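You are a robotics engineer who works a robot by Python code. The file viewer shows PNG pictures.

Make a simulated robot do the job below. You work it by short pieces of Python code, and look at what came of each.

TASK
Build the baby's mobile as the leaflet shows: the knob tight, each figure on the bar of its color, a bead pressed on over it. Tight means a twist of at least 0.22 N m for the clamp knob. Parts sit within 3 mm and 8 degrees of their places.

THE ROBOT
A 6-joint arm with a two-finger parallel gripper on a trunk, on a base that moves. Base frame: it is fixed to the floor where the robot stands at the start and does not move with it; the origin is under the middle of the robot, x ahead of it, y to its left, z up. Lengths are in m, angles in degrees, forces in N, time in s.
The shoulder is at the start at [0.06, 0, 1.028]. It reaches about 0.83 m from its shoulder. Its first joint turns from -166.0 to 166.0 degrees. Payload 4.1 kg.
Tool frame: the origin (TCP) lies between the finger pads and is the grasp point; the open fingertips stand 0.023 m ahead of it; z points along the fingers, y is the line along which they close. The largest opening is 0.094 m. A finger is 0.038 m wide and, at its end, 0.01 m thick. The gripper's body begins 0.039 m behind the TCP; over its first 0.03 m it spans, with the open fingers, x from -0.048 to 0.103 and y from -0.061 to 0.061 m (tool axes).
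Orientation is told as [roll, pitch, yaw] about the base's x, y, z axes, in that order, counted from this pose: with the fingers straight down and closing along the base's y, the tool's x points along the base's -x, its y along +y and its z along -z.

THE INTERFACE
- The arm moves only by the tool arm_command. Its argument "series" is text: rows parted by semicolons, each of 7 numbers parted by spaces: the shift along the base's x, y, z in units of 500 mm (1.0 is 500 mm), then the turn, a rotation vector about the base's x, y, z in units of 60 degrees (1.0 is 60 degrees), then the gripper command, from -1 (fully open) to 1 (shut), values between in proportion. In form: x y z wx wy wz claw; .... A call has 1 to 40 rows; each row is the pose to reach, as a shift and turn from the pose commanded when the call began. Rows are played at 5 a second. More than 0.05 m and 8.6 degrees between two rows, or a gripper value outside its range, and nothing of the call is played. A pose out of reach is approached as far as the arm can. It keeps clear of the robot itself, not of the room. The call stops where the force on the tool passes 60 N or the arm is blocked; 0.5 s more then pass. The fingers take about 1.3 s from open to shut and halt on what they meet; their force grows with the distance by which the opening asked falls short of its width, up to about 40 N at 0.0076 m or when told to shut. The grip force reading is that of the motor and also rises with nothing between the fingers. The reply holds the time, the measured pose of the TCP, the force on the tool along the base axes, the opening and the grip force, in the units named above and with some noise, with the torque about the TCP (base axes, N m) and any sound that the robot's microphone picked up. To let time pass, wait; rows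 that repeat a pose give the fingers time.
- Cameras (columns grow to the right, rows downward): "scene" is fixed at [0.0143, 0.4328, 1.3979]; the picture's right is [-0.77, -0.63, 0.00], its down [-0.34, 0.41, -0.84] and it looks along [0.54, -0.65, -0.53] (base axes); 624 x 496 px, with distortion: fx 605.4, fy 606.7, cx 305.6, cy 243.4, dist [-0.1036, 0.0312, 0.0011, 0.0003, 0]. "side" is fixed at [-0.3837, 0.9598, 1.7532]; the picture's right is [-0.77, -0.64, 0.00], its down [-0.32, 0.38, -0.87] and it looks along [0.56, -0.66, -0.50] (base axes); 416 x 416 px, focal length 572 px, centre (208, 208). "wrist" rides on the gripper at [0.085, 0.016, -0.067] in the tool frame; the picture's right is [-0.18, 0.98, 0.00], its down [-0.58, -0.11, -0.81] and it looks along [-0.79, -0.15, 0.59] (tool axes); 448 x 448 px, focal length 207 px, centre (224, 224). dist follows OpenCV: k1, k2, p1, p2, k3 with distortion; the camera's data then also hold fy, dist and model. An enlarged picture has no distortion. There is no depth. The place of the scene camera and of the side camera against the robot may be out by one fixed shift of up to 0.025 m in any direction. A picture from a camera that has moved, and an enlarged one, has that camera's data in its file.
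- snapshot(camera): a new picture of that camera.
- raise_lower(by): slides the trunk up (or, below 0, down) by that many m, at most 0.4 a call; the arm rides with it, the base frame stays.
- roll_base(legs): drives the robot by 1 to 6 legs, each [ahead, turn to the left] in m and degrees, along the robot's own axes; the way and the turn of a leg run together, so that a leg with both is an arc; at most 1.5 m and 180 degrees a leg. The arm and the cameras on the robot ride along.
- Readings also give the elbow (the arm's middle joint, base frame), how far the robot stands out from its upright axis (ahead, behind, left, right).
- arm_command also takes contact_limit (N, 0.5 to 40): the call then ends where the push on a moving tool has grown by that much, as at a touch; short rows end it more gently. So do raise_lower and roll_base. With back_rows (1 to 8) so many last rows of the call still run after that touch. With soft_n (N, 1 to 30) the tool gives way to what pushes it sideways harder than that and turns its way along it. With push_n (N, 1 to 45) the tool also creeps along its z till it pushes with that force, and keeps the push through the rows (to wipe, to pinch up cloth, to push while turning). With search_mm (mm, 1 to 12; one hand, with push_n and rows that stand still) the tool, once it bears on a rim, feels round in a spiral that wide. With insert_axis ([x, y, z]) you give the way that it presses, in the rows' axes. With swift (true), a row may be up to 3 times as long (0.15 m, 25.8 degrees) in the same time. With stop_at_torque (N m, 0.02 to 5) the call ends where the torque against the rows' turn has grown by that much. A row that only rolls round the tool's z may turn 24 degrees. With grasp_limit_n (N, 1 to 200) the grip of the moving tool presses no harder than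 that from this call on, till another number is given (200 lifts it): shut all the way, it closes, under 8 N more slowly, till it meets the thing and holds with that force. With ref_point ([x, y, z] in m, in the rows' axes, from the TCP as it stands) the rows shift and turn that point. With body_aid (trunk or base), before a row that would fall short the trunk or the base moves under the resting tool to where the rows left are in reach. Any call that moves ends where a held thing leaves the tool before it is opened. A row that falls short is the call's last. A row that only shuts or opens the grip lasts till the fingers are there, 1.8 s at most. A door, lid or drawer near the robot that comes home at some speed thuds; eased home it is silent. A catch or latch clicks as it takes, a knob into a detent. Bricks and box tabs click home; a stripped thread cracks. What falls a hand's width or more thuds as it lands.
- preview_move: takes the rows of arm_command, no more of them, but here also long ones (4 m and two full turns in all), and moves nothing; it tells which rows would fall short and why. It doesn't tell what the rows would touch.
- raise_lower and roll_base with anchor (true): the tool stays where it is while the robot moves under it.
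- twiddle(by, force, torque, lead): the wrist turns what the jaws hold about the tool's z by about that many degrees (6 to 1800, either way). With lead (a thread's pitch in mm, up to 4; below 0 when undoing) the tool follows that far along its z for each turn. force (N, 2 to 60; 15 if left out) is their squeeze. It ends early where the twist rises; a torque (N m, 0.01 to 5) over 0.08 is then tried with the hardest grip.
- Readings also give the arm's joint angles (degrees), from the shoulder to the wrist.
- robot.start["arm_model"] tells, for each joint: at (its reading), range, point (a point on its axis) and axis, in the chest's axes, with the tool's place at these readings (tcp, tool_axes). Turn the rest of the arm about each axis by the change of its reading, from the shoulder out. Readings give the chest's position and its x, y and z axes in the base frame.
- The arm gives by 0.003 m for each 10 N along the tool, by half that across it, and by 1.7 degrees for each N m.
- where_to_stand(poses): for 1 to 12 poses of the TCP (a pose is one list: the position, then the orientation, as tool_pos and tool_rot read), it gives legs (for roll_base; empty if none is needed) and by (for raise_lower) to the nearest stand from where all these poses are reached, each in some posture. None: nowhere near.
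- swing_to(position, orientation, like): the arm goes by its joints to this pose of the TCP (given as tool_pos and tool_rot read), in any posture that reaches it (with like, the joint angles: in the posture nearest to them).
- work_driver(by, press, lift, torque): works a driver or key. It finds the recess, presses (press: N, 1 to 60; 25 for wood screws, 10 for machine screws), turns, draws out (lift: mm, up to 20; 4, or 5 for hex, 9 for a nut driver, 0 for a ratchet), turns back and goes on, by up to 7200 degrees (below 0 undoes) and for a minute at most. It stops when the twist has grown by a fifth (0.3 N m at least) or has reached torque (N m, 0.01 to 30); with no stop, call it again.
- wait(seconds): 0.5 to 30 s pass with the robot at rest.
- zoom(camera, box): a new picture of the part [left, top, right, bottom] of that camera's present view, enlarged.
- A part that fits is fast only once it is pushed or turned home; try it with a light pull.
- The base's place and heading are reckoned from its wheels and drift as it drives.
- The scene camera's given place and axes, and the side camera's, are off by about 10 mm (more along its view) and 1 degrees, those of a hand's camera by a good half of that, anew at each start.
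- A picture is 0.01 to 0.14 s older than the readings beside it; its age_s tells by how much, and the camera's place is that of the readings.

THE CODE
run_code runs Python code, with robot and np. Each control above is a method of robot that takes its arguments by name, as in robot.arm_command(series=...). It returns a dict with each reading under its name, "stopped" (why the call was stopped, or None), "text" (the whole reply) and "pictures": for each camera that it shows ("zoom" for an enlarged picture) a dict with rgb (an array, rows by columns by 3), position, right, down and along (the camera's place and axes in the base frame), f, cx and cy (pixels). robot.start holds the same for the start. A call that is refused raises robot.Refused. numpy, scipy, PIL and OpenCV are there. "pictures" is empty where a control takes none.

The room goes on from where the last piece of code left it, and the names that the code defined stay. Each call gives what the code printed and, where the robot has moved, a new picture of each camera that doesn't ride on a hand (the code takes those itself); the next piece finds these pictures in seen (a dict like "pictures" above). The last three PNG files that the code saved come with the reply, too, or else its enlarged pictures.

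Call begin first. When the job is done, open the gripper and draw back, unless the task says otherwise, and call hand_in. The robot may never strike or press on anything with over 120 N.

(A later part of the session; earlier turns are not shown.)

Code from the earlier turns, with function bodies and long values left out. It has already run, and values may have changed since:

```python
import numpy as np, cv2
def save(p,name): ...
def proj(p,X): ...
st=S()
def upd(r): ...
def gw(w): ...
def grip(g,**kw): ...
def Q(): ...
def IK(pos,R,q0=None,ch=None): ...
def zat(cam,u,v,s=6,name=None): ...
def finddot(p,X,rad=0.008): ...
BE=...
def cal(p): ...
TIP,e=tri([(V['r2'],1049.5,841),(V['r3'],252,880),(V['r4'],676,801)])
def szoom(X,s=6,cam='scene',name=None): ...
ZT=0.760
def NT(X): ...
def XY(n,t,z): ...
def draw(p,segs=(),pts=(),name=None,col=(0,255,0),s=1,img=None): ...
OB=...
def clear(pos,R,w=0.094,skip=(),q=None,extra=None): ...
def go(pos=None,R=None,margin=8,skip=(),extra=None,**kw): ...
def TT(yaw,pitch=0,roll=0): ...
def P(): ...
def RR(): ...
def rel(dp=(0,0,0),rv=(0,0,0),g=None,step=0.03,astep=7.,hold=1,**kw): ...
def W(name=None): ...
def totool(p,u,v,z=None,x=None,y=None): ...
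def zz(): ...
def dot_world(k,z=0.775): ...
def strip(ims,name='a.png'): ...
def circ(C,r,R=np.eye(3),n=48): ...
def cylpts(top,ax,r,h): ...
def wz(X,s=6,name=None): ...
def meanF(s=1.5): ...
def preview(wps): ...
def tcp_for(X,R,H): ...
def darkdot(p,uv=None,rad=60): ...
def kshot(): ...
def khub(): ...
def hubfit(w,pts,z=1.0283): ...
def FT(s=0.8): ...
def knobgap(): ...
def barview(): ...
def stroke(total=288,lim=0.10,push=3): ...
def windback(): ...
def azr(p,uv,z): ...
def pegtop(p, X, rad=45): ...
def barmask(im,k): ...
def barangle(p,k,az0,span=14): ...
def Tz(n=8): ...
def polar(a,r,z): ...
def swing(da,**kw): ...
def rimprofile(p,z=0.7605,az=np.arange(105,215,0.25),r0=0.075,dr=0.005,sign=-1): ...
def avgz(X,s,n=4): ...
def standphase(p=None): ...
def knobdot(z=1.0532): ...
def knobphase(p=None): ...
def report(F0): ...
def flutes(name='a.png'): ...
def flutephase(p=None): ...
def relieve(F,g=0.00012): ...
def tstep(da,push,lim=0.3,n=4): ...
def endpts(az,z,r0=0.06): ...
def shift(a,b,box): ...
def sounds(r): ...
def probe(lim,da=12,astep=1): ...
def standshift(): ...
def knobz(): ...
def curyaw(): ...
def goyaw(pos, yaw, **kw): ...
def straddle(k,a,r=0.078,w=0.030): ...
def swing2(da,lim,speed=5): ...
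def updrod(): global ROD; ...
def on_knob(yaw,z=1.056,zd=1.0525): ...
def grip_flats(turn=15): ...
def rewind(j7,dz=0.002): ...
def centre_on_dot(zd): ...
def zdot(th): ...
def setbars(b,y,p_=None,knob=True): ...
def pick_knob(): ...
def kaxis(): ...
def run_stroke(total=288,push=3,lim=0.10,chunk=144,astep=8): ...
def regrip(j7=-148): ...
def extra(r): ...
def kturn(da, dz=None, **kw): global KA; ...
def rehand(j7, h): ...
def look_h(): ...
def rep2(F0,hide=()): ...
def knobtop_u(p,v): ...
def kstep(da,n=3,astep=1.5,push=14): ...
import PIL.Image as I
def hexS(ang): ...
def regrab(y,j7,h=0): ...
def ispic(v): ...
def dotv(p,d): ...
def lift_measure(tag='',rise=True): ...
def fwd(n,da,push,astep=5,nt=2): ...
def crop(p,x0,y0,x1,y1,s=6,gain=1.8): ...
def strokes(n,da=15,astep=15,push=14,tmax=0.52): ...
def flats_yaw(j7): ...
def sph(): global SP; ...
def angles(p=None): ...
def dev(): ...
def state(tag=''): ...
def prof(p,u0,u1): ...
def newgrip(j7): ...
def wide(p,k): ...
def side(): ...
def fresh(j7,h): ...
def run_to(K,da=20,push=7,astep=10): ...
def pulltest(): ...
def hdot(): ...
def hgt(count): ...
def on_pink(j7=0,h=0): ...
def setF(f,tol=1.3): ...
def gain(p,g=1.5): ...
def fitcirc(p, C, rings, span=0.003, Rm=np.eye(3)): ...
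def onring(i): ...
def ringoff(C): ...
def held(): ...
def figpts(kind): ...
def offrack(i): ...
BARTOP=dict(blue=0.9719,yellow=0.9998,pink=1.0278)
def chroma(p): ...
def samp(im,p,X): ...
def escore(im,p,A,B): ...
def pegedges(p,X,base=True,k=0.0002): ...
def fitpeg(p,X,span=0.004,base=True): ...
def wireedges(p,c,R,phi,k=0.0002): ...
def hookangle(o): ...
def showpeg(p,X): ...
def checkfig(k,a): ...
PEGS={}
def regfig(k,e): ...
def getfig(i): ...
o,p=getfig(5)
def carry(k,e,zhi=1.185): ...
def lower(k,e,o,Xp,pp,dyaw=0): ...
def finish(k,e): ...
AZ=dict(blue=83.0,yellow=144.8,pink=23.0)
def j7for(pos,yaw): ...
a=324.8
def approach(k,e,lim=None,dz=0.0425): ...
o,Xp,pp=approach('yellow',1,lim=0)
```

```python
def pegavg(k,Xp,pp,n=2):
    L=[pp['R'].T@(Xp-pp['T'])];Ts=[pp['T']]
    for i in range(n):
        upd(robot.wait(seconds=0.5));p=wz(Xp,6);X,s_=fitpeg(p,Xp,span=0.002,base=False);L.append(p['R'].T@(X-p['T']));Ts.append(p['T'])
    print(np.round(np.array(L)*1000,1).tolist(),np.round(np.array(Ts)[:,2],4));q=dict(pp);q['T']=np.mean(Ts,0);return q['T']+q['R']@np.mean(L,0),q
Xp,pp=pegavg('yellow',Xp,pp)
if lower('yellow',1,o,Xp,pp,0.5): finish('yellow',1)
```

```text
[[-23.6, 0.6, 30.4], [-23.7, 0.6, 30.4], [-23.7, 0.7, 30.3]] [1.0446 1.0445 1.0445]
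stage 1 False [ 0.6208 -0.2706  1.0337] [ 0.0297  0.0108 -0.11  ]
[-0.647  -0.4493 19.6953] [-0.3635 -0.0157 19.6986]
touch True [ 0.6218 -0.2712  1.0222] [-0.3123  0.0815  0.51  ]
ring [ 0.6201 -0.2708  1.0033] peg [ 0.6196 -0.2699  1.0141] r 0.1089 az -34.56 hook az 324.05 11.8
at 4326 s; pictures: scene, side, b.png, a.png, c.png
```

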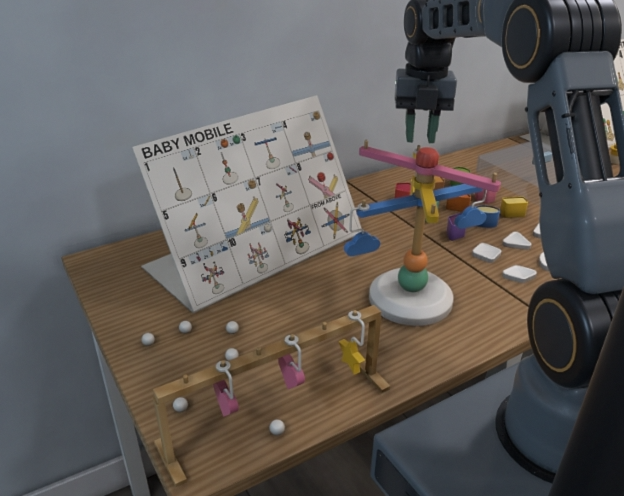

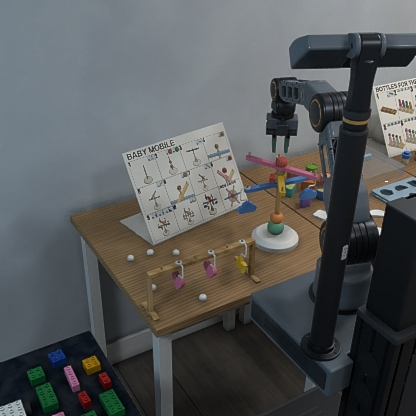

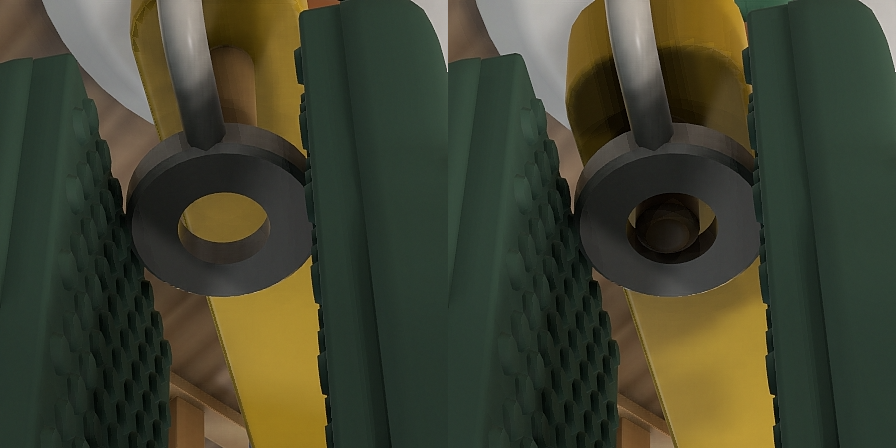

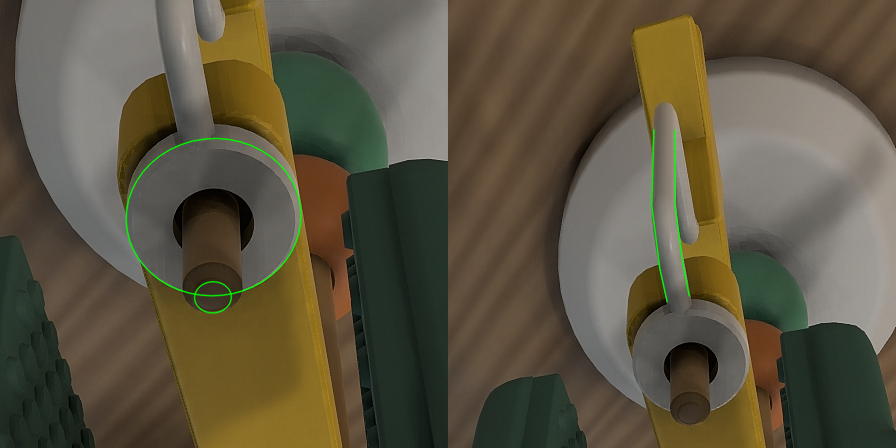

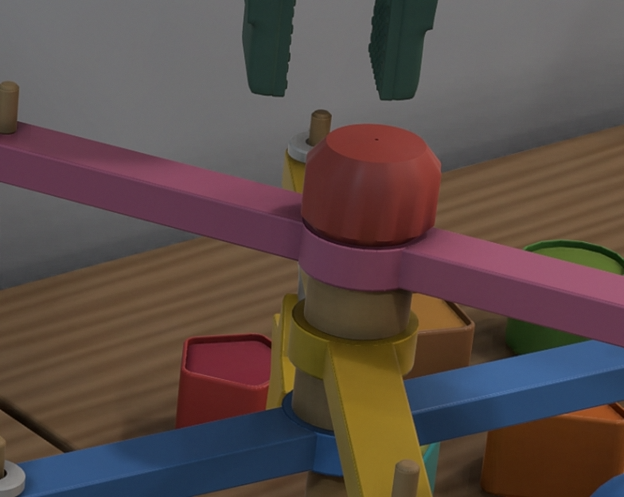

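```python
o,p=getfig(4);save(p,'b.png');offrack(4)
a=AZ['pink'];go(XY(0.40,0.17,1.11),TT(0),step=0.015,hold=0)
goyaw(XY(0.62,-0.02,1.125),a+180,step=0.015,astep=5,hold=0)
go(polar(a,0.168,1.125),TT(a+180),step=0.012,hold=0)
go(polar(a,0.168,BARTOP['pink']+0.0408),TT(a+180),step=0.012,hold=2,margin=5)
o,Xp,pp=approach('pink',0,dz=0.0408);print(Q())
```

```text
ring [0.4126 0.205  0.8935] 22.5 peg [0.4126 0.205  0.8995] 18.4 off [-1.1978  1.3642]
ring [0.4127 0.2053 0.8935] 21.7 peg [0.4127 0.2053 0.8995] 11.2 off [ 1.1223 -0.9857]
touch [0.4131 0.204  0.913 ] [-0.2, -0.7, 0.6] True
[-0.0267 -0.153  19.6999] 21.1
grip 0.0169 13.7 [0.2197 0.7463 1.05  ]
held [ 0.9736 -0.5528 19.6923] 13.1 0.0169
[(29.7, 'rack', 'held'), (56.6, 'table', 'held')]
held [ 0.6341 -0.316  19.6963] 12.1 hook -0.75 11.2
peg [ 0.6287 -0.1621  1.0421] model [ 0.6302 -0.1655  1.0421] 21.5 [-24.741   -2.8184  27.7916]
[  4.6  28.9  71.8   0.3  79.6 152.2]
at 4366 s; pictures: scene, side, b.png, a.png, c.png
```

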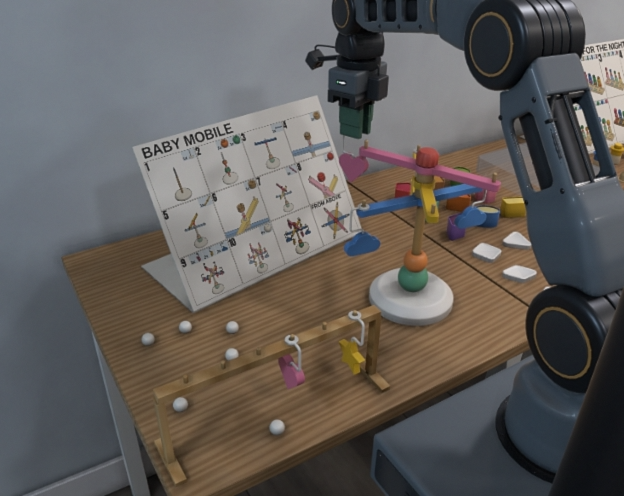

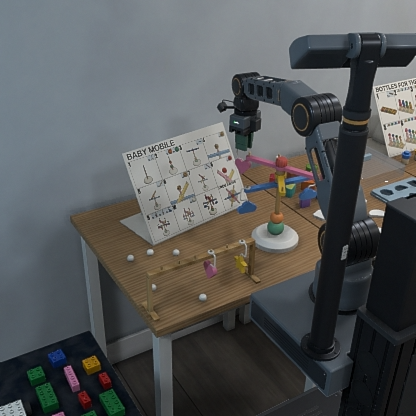

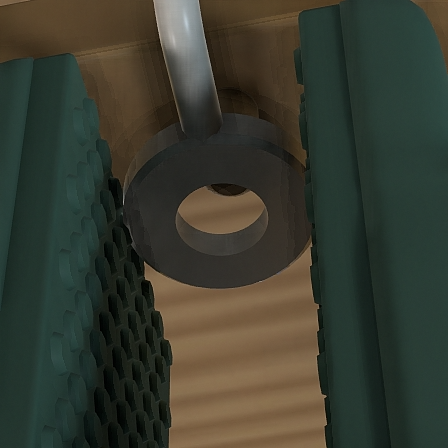

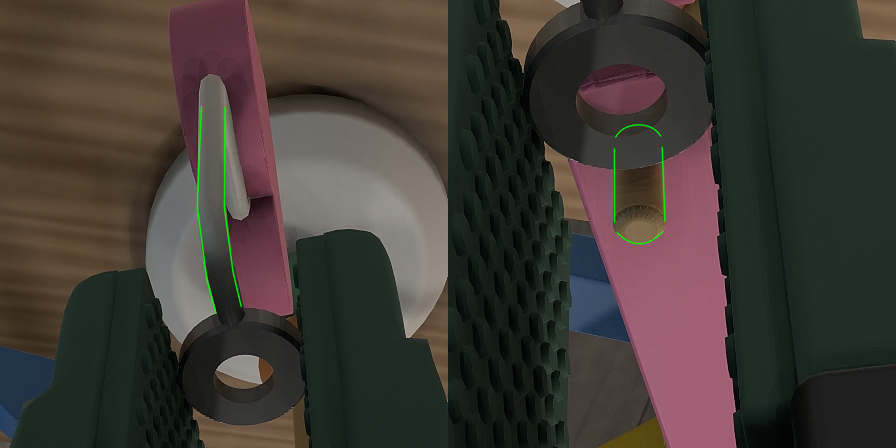

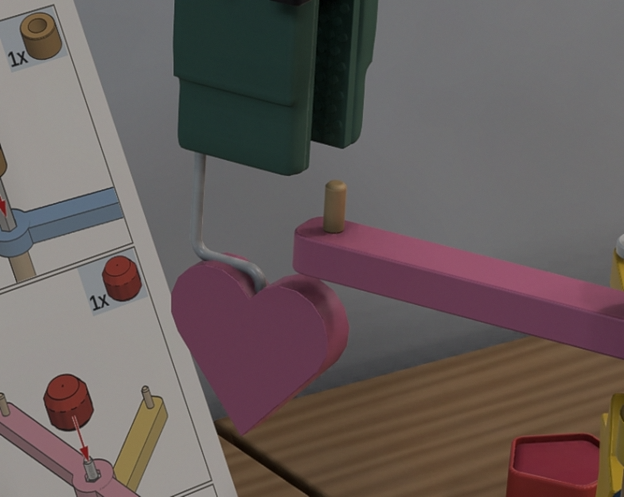

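```python
rel([0,0,-0.0015],hold=1)
if lower('pink',0,o,Xp,pp,1.3): finish('pink',0)
```

```text
stage 1 False [ 0.6288 -0.1626  1.0616] [ 0.0093 -0.3399 -0.22  ]
[ 0.665  -0.2752 19.7014] [ 0.6977 -0.1607 19.7003]
touch True [ 0.6285 -0.1646  1.0513] [ 0.1429 -0.1061  0.17  ]
ring [ 0.6302 -0.1624  1.0313] peg [ 0.6301 -0.1616  1.0421] r 0.1105 az 24.88 hook az 24.0 13.6
at 4380 s; pictures: scene, side, b.png, a.png, c.png
```

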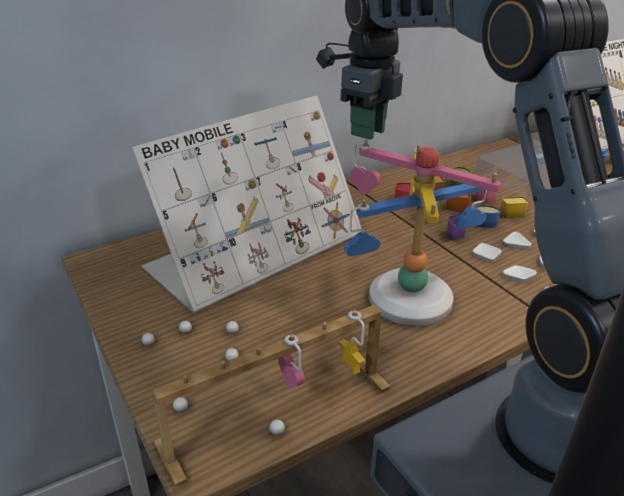

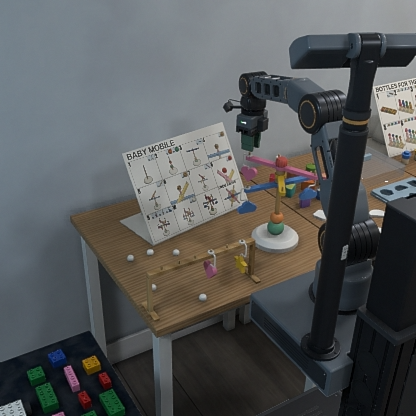

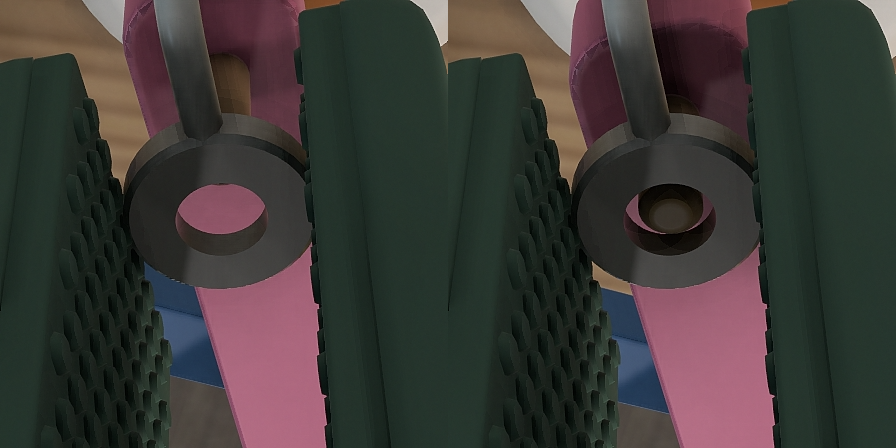

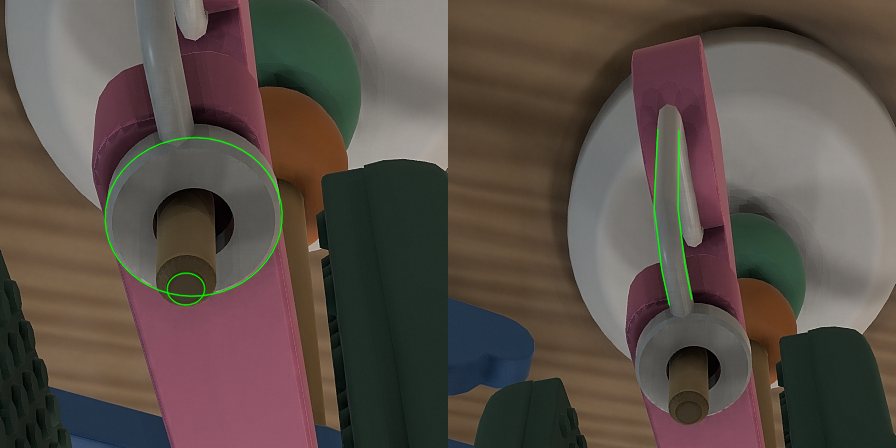

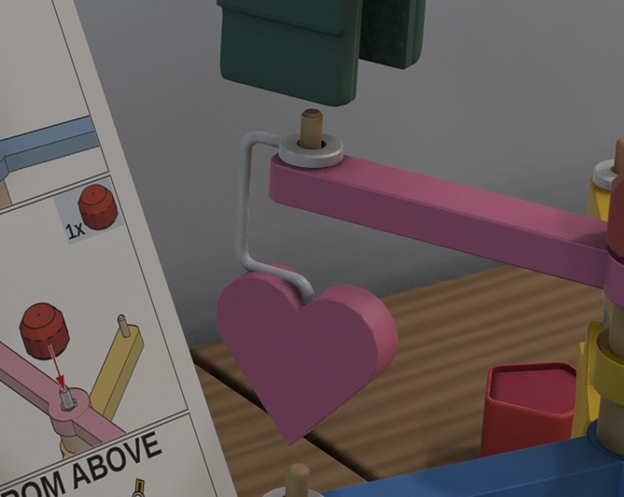

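```python
AZ['pink']=24.2;setbars(AZ['blue'],AZ['yellow'],AZ['pink'])
go(np.r_[P()[:2],1.11],RR(),step=0.012,hold=0,margin=3)
o,p=getfig(2);save(p,'b.png');offrack(2)
a=AZ['pink']+180;go(XY(0.36,0.05,1.12),TT(0),step=0.015,hold=0)
goyaw(polar(a,0.172,1.12),a+180,step=0.015,astep=5,hold=0)
go(polar(a,0.168,BARTOP['pink']+0.040),TT(a+180),step=0.012,hold=2,margin=5)
o,Xp,pp=approach('pink',1,dz=0.040);print(Q())
```

```text
ring [0.4123 0.1064 0.8935] 22.5 peg [0.4124 0.1051 0.8995] 18.0 off [-3.0134  0.6553]
ring [0.4131 0.106  0.8935] 22.5 peg [0.4132 0.1048 0.8995] 13.1 off [1.1157 0.3631]
touch [0.4134 0.1075 0.9143] [0.1, -0.1, 0.7] True
[ 0.9708 -0.4101 19.6935] 22.5
grip 0.0168 15.0 [-0.0798  0.358   0.21  ]
held [ 0.588  -0.388  19.6958] 9.4 0.0168
[(29.7, 'rack', 'held'), (56.6, 'table', 'held')]
held [ 1.101  -0.2574 19.6975] 6.9 hook -6.25 13.8
peg [ 0.4291 -0.2543  1.0421] model [ 0.4305 -0.2528  1.0421] 21.5 [-23.5631   2.9113  26.6108]
[ 29.   -9.2 119.9   0.   69.5 -47.3]
at 4415 s; pictures: scene, side, b.png, a.png, c.png
```

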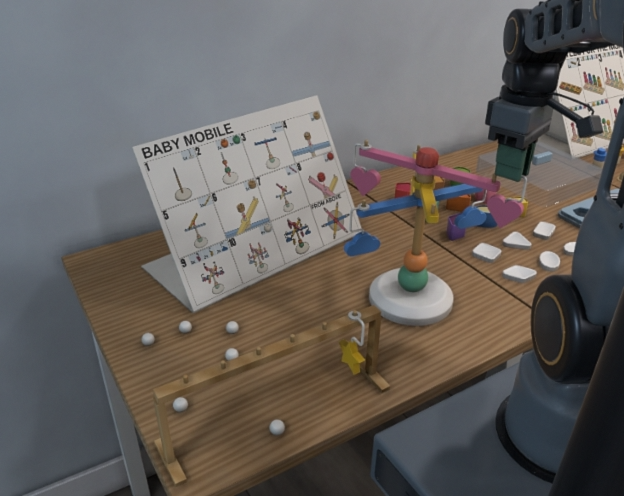

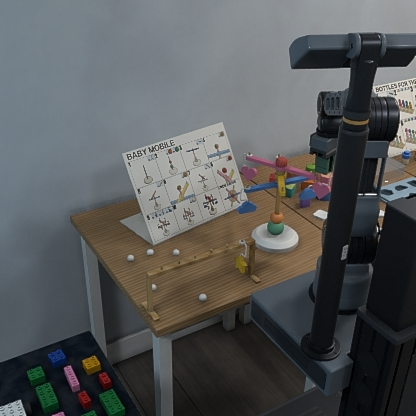

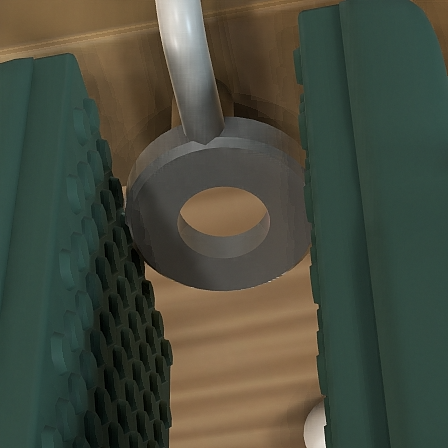

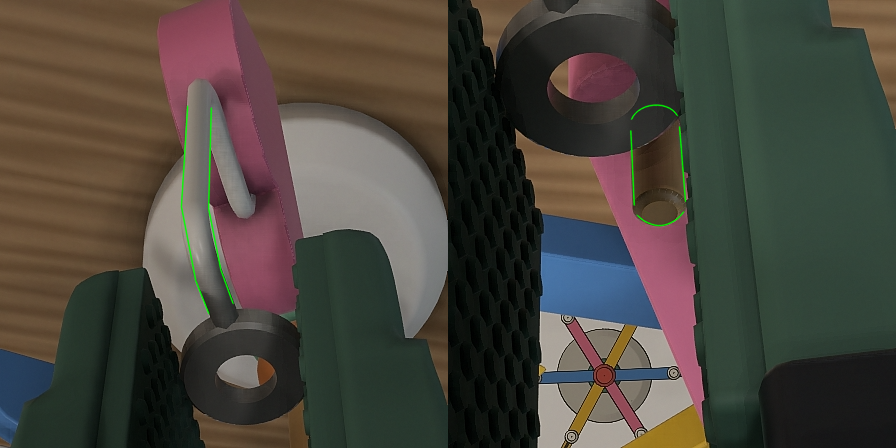

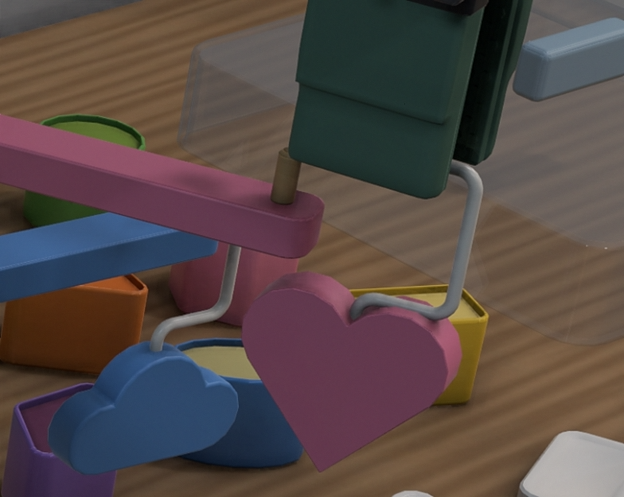

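```python
o=np.array([0.0007,-0.0002,0.0197])
if lower('pink',1,o,Xp,pp,1.0): finish('pink',1)
```

```text
stage 1 False [ 0.4301 -0.2547  1.0607] [0.6373 0.1074 0.26  ]
[ 0.7681 -0.5791 19.701 ] [ 0.6131 -0.0061 19.6981]
touch True [ 0.431  -0.254   1.0508] [ 0.1246 -0.1667  0.24  ]
ring [ 0.4311 -0.2552  1.0313] peg [ 0.4312 -0.2553  1.0421] r 0.1095 az -154.45 hook az 205.2 13.5
at 4429 s; pictures: scene, side, b.png, a.png, c.png
```

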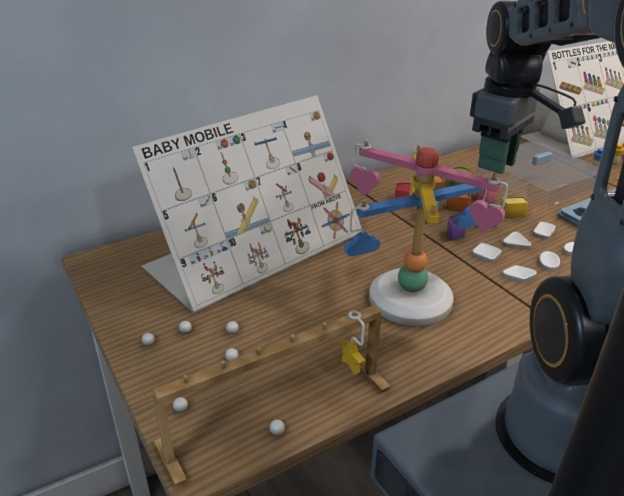

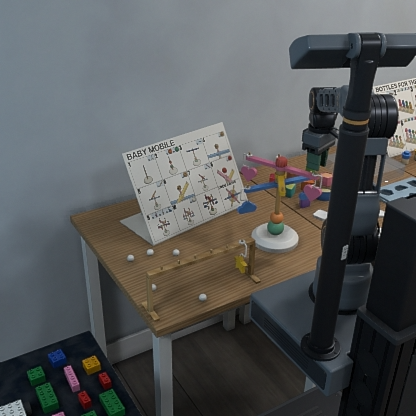

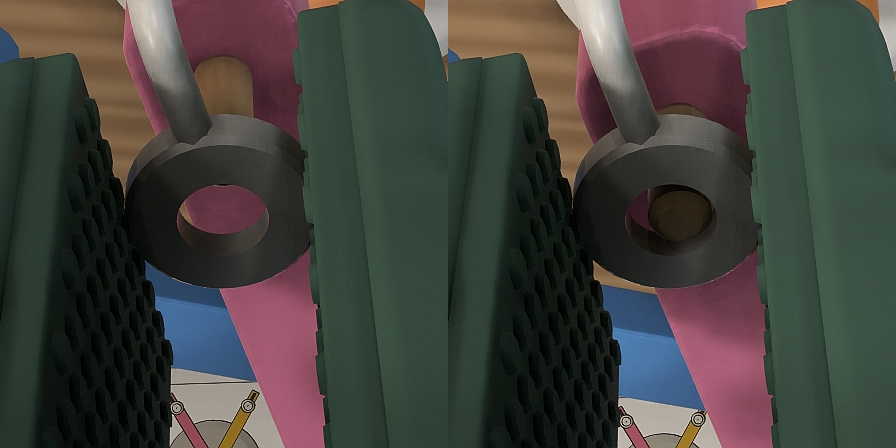

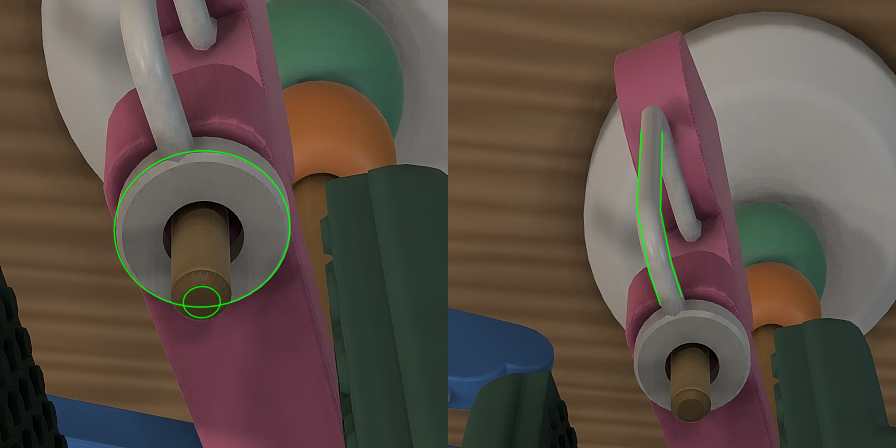

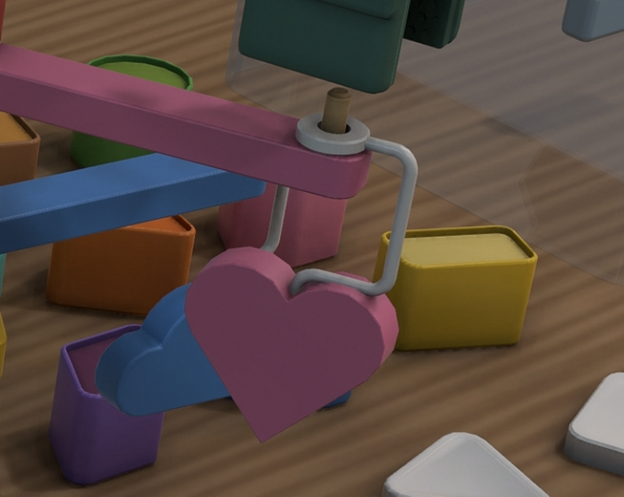

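```python
AZ['pink']=25.1;AZ['yellow']=145.4;setbars(AZ['blue'],AZ['yellow'],AZ['pink'])
go(np.r_[P()[:2],1.11],RR(),step=0.012,hold=0,margin=3)
o,p=getfig(0);save(p,'b.png');offrack(0)
a=AZ['yellow']
goyaw(polar(a,0.175,1.05),a+180,step=0.012,astep=5,hold=0)
go(polar(a,0.168,BARTOP['yellow']+0.0415),TT(a+180),step=0.008,hold=2,margin=5)
o,Xp,pp=approach('yellow',0,dz=0.0415);print(Q())
```

```text
ring [0.4117 0.0054 0.8935] 22.5 peg [0.4119 0.0054 0.8995] 16.1 off [-1.1657  1.6404]
ring [0.4125 0.0043 0.8935] 22.5 peg [0.4126 0.0044 0.8995] 12.7 off [ 0.6296 -0.5929]
touch [0.4121 0.0047 0.9125] [-0.1, 0.1, 0.6] True
[-0.1297  0.0109 19.7017] 22.4
grip 0.017 15.2 [ 0.2521 -0.0732  0.21  ]
held [-0.2397  0.0535 19.7017] 17.9 0.017
[(28.8, 'rack', 'held'), (47.8, 'table', 'held')]
held [-0.3243 -0.3736 19.7001] 11.1 hook -0.25 12.2
peg [ 0.4391 -0.1454  1.0141] model [ 0.4402 -0.1462  1.0141] 21.5 [-25.7109   0.1216  26.942 ]
[  3.7 -13.3 128.6   0.   64.7  30.8]
at 4456 s; pictures: scene, side, b.png, a.png, c.png
```

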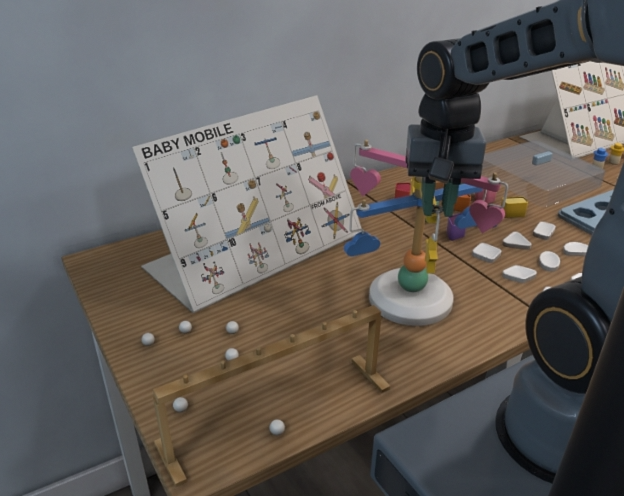

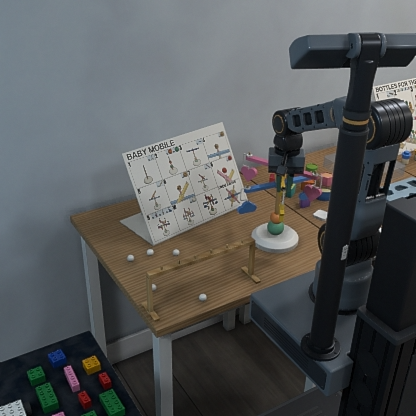

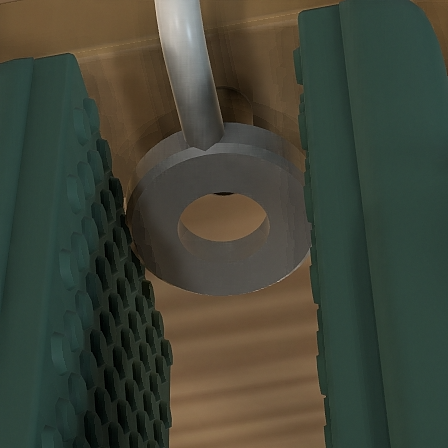

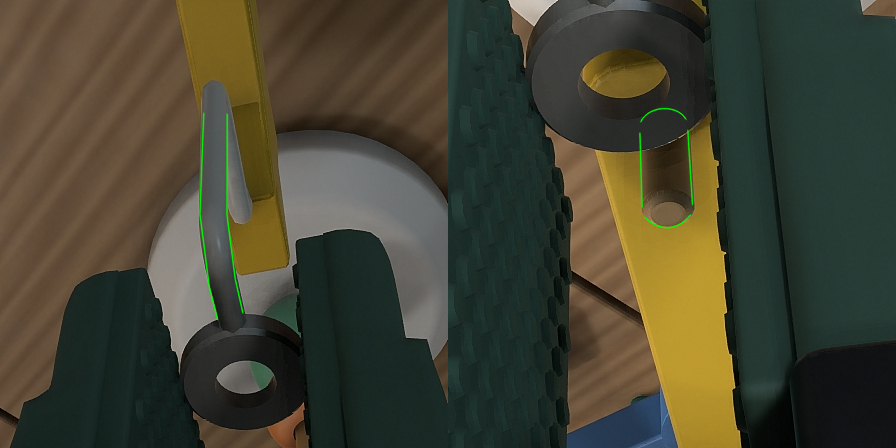

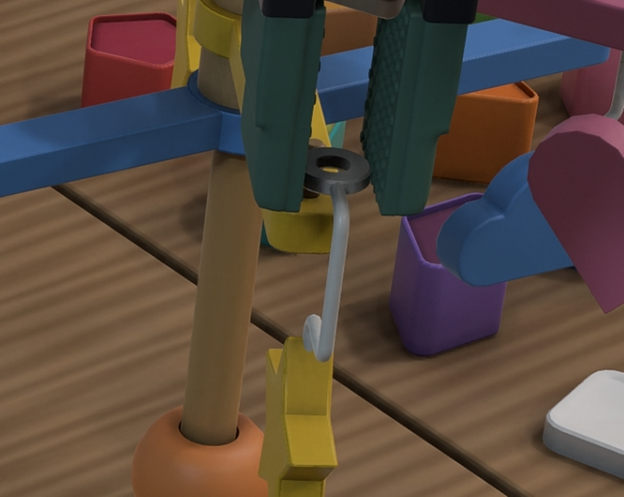

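```python
if lower('yellow',0,o,Xp,pp,0.5):
    finish('yellow',0);go(np.r_[P()[:2],1.13],RR(),step=0.012,hold=0,margin=3);goyaw(XY(0.45,-0.02,1.2),0,step=0.02,hold=1)
    print(dev(),knobphase(),hdot());save(szoom(TIP-[0,0,.08],2.4),'c.png')
```

```text
stage 1 True [ 0.4395 -0.1461  1.0337] [ 0.3204 -0.0113 -0.34  ]
[-0.2509  0.2215 19.6996] [-0.2523 -0.3258 19.6997]
at 4461 s; pictures: scene, side, b.png
```

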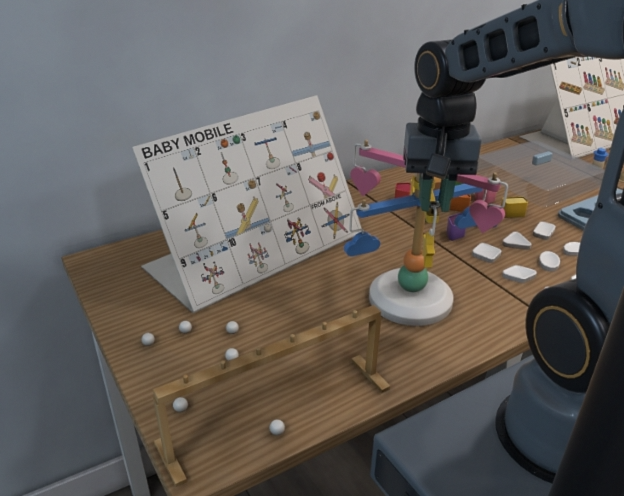

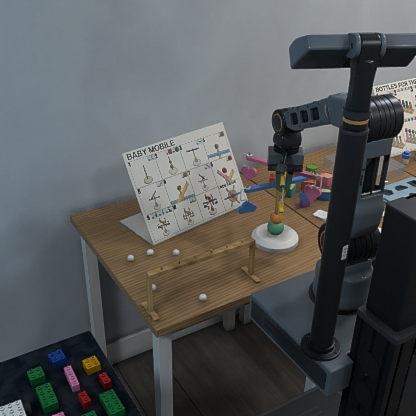

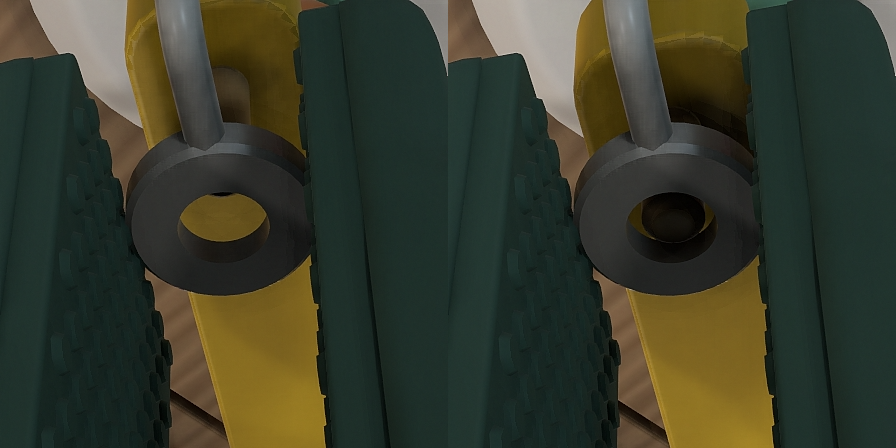

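```python
rel(RR()[:,0]*0.0005,hold=1)
finish('yellow',0);go(np.r_[P()[:2],1.13],RR(),step=0.012,hold=0,margin=3);goyaw(XY(0.45,-0.02,1.2),0,step=0.02,hold=1)
print(dev(),knobphase(),hdot());save(szoom(TIP-[0,0,.08],2.4),'c.png')
```

```text
touch True [ 0.4396 -0.1446  1.0292] [-0.1997 -0.0155 -0.16  ]
Traceback (most recent call last):
  File "code294", line 2, in <module>
    finish('yellow',0);go(np.r_[P()[:2],1.13],RR(),step=0.012,hold=0,margin=3);goyaw(XY(0.45,-0.02,1.2),0,step=0.02,hold=1)
    ~~~~~~^^^^^^^^^^^^
  File "code283", line 10, in finish
    r=rel([0,0,-0.013],step=0.001,contact_limit=1.5,hold=1);print('touch',bool(r['stopped']),NT(P()),meanF(0.5));assert r['stopped'] and abs(P()[2]-BARTOP[k]-.0232)<.002
                                                                                                                        ^^^^^^^^^^^^^^^^^^^^^^^^^^^^^^^^^^^^^^^^^^^^^^^^^
AssertionError
at 4464 s; pictures: scene, side
```

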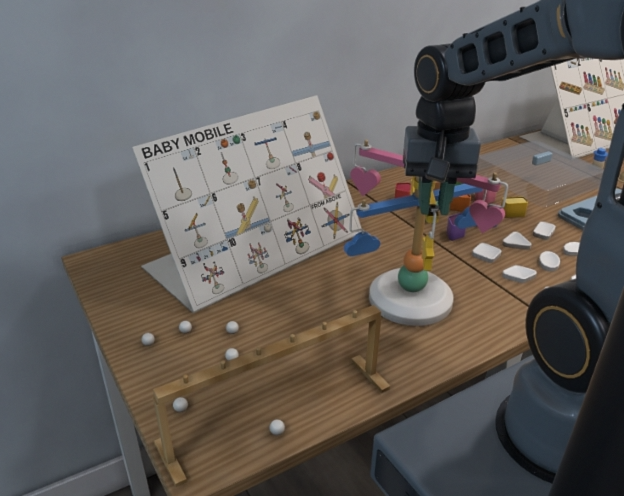

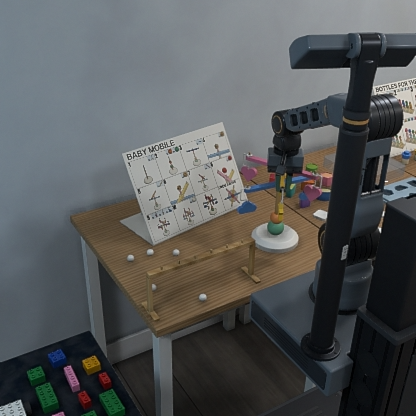

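```python
o2,s1,p2,cr=held();X,s_=fitpeg(p2,np.r_[cr[:2],BARTOP['yellow']+.0143],span=0.002,base=False);print(o2*1000,p2['R'].T@(X-p2['T'])*1000,s_)
I.fromarray(np.hstack([gain(p2,2.2),gain(szoom(polar(AZ['yellow'],.11,.985),6),1.5)[:448]])).save('a.png')
```

```text
[-0.2772 -0.2923 19.6997] [-0.5503 -0.3366 15.3445] 20.3
at 4464 s; pictures: a.png
```

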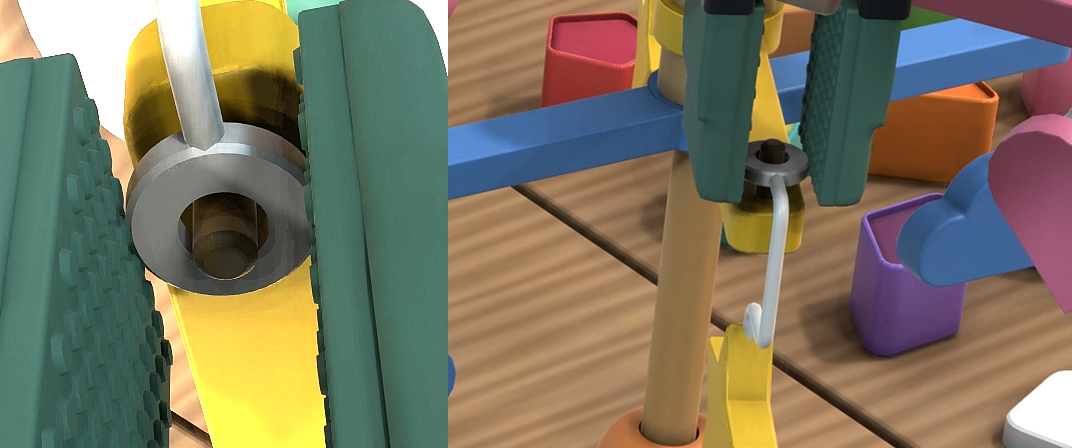

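```python
print(clear(P(),RR(),0.017,skip=['yellow'],q=Q(),extra=st.held)[:3])
def finish(k,e,lim=2.2):
    a=AZ[k]+180*e
    r=rel([0,0,-0.010],step=0.001,contact_limit=lim,hold=1);print('touch',bool(r['stopped']),NT(P()),meanF(0.5));assert r['stopped'] and abs(P()[2]-BARTOP[k]-.0232)<.002
    grip(gw(0.0195));r=grip(gw(0.026));st.held=None
    rel([0,0,0.006],step=0.002,hold=0);rel([0,0,0.02],step=0.006,hold=2)
    Xp,im=checkfig(k,a);PEGS[k,e]=Xp;regfig(k,e);I.fromarray(im).save('a.png')
finish('yellow',0);go(np.r_[P()[:2],1.13],RR(),step=0.012,hold=0,margin=3);goyaw(XY(0.45,0.03,1.2),0,step=0.02,hold=1)
print(dev(),knobphase(),hdot());save(szoom(TIP-[0,0,.08],2.4),'c.png')
```

```text
[(53.4, 'knob', 'box'), (53.8, 'pink1', 'rail'), (57.0, 'pink', 'rail')]
touch True [ 0.439  -0.1445  1.0228] [-0.0414 -0.6814 -0.14  ]
ring [ 0.438  -0.1449  1.0033] peg [ 0.4389 -0.1455  1.0141] r 0.1105 az 145.47 hook az 145.9 12.5
[-0.51  0.99 -0.14] (np.float64(7.7), np.float64(0.0133)) ('h', np.float64(-0.156), 'x', np.float64(0.55), np.float64(-0.098), array([ 7.1913, -2.559 ]))
at 4476 s; pictures: scene, side, a.png, c.png
```

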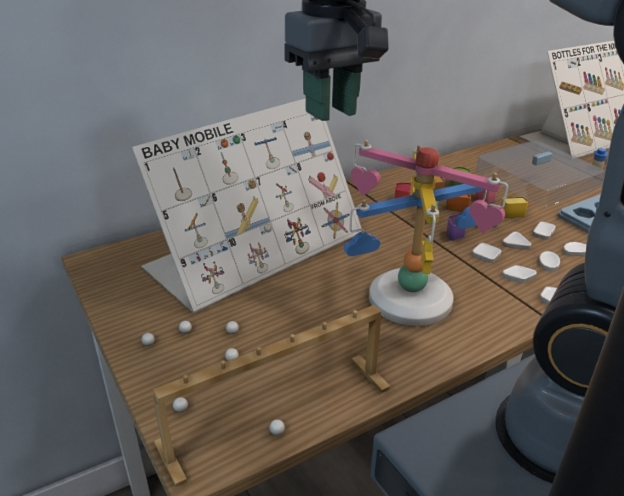

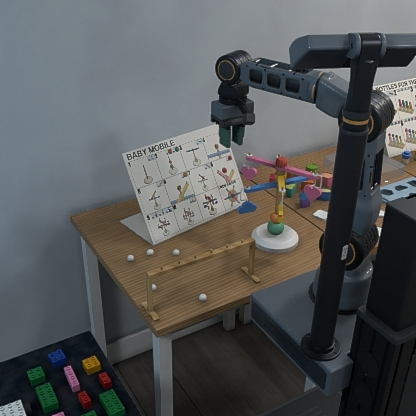

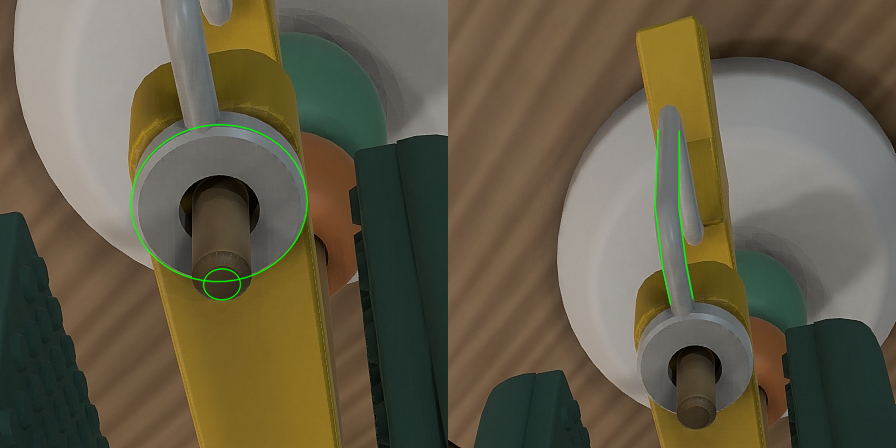

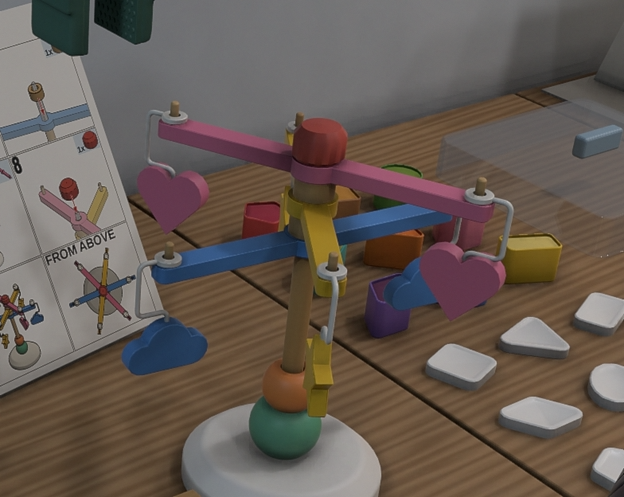

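```python
def getbead(k,yaw=0,ask=0.0125):
    n,t=NT(BE[k])[:2]
    z=max(P()[2],1.10);go(np.r_[P()[:2],z],RR(),step=0.012,hold=0,margin=2)
    goyaw(XY(n,t,1.08 if z<1.15 else 1.1),yaw,g=gw(0.032),step=0.025,astep=8,hold=0);go(XY(n,t,0.86),TT(yaw),step=0.025,hold=0)
    R=TT(yaw);G=np.r_[BE[k][:2],ZT+.023];go(G+[0,0,.035],R,step=0.012,hold=2,margin=4)
    X,p=dot_world(k);assert X is not None
    BE[k]=X;dp=X-p['T'];c=clear(np.r_[X[:2],G[2]],R,0.032,skip=['table',k],q=Q());assert c[0][0]>2,c
    rel([dp[0],dp[1],-0.027],step=0.006,hold=2)
    X,p=dot_world(k);dp=X-p['T'];print('off',p['R'].T@dp*1000)
    if np.hypot(*dp[:2])>0.0007: rel([dp[0],dp[1],0],hold=2)
    r=rel([0,0,-0.012],step=0.0015,contact_limit=2.5);assert r['stopped'] and abs(P()[2]-.783)<.0025,P()
    grip(gw(0.023));r=grip(gw(ask));print(k,'grip',r['width'],r['grip_force'],meanF(0.5));assert r['width']>.018
    OB.pop(k,None);rel([0,0,0.03],step=0.006,hold=1);st.held=cylpts(np.array([0,0,0.008]),np.array([0,0,-1.]),.01,.015)
def beadinhand(zt=0.008):
    w=cal(W());X=w['T']+w['R']@[0,0,zt];p=cal(zat('wrist',*proj(w,X)[0],6));p['srch']=0.6;d=finddot(p,p['T']+p['R']@[0,0,zt],0.008)
    return totool(p,d[0],d[1],z=zt),totool(p,d[0],d[1],y=0),p
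getbead('b2');ob,oy,p=beadinhand();print(ob*1000,oy*1000)
I.fromarray(draw(p,pts=[p['T']+p['R']@ob],s=2)).save('a.png');save(szoom(P()-[0,0,.015],6),'c.png')
```

```text
off [ 1.3371  0.2369 15.602 ]
b2 grip 0.0193 39.8 [-0.1221  0.0767  0.37  ]
Traceback (most recent call last):
  File "code297", line 17, in <module>
    getbead('b2');ob,oy,p=beadinhand();print(ob*1000,oy*1000)
                          ~~~~~~~~~~^^
  File "code297", line 16, in beadinhand
    return totool(p,d[0],d[1],z=zt),totool(p,d[0],d[1],y=0),p
                    ~^^^
TypeError: 'NoneType' object is not subscriptable
at 4491 s; pictures: scene, side, 6832_zoom.png, 6835_zoom.png, 6843_zoom.png
```

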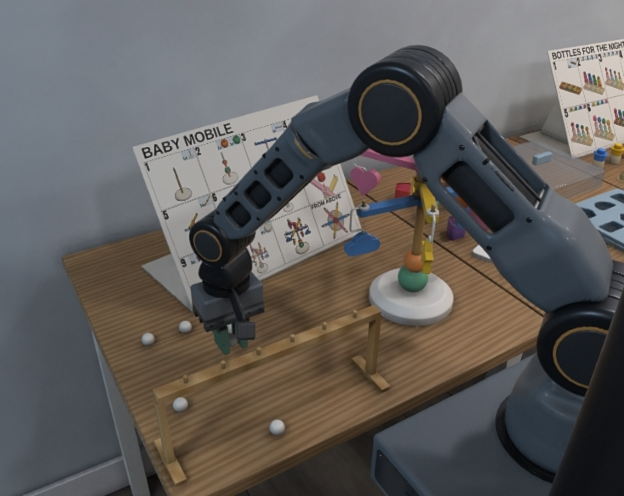

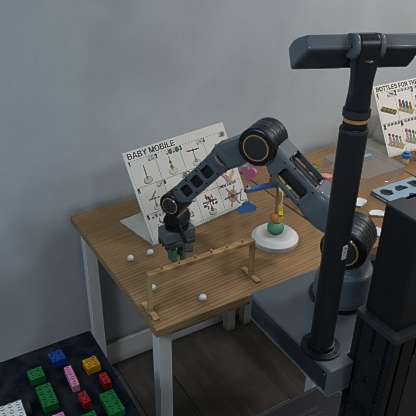

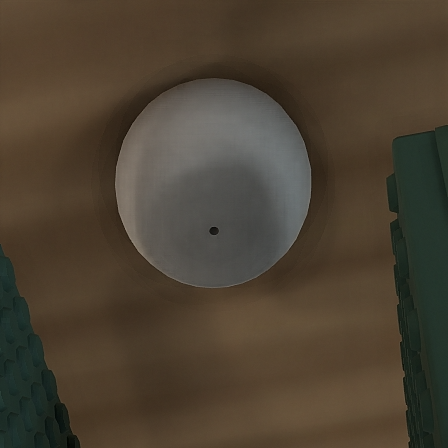

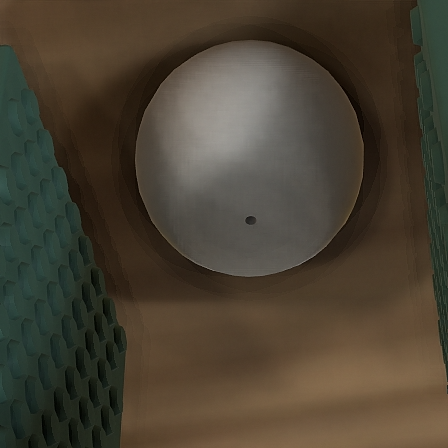

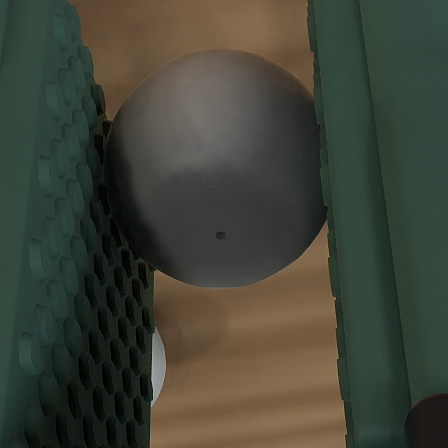

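```python
def beadinhand(zt=0.008):
    w=cal(W());X=w['T']+w['R']@[0,0,zt];p=cal(zat('wrist',*proj(w,X)[0],6));d=darkdot(p,proj(p,p['T']+p['R']@[0,0,zt])[0],40)
    return totool(p,d[0],d[1],z=zt),totool(p,d[0],d[1],y=0),p
ob,oy,p=beadinhand();print(ob*1000,oy*1000)
BARTOP.update(blue=0.9718,yellow=0.9994,pink=1.0279)
RF=[(.009,-.0005,'l',0,[(60,130),(230,300)]),(.009,-.0005,'c',0,[(60,130),(230,300)]),(.0084,0,'l',0,[(-70,-20),(20,70)]),(.0041,0,'l',1,[(-100,100)])]
def tobar(k,e,yaw=None):
    a=AZ[k]+180*e;yaw=a+180 if yaw is None else yaw;R=TT(yaw);X=PEGS[k,e]
    go(np.r_[P()[:2],1.10],RR(),step=0.025,hold=0)
    G=np.r_[X[:2],0]-R[:,0]*0.03;goyaw(G+[0,0,1.10],yaw,step=0.02,astep=7,hold=0)
    go(G+[0,0,BARTOP[k]+.0143+.023+.0045],R,step=0.01,hold=2,margin=2)
    p=wz(X-[0,0,.005],6);Xp,s2=fitpeg(p,np.r_[X[:2],BARTOP[k]+.0143],span=0.003,base=False);cr,s1=fitcirc(p,np.r_[Xp[:2],BARTOP[k]+.0035],RF,span=0.002)
    print('peg',NT(Xp),s2,'ring-peg',p['R'].T@(cr-Xp)*1000,s1,'tool',p['R'].T@(Xp-p['T'])*1000)
    E=pegedges(p,Xp,True,0)[0];im=draw(p,[E[:14],E[14:28],E[29::2],circ(cr-[0,0,.0005],.009),circ(cr,.0041)]);return Xp,cr,p,im
Xp,cr,pp,im=tobar('blue',0);I.fromarray(im).resize((896,896)).save('a.png');save(szoom(Xp,6),'c.png')
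```

```text
[-1.5545 -0.4019  8.    ] [0.8518 0.     5.5857]
peg [ 0.5422 -0.1     0.9861] 20.3 ring-peg [ 0.5417 -0.3027 10.7973] 31.1 tool [30.9773 -0.5945 28.6524]
at 4500 s; pictures: scene, side, a.png, c.png
```

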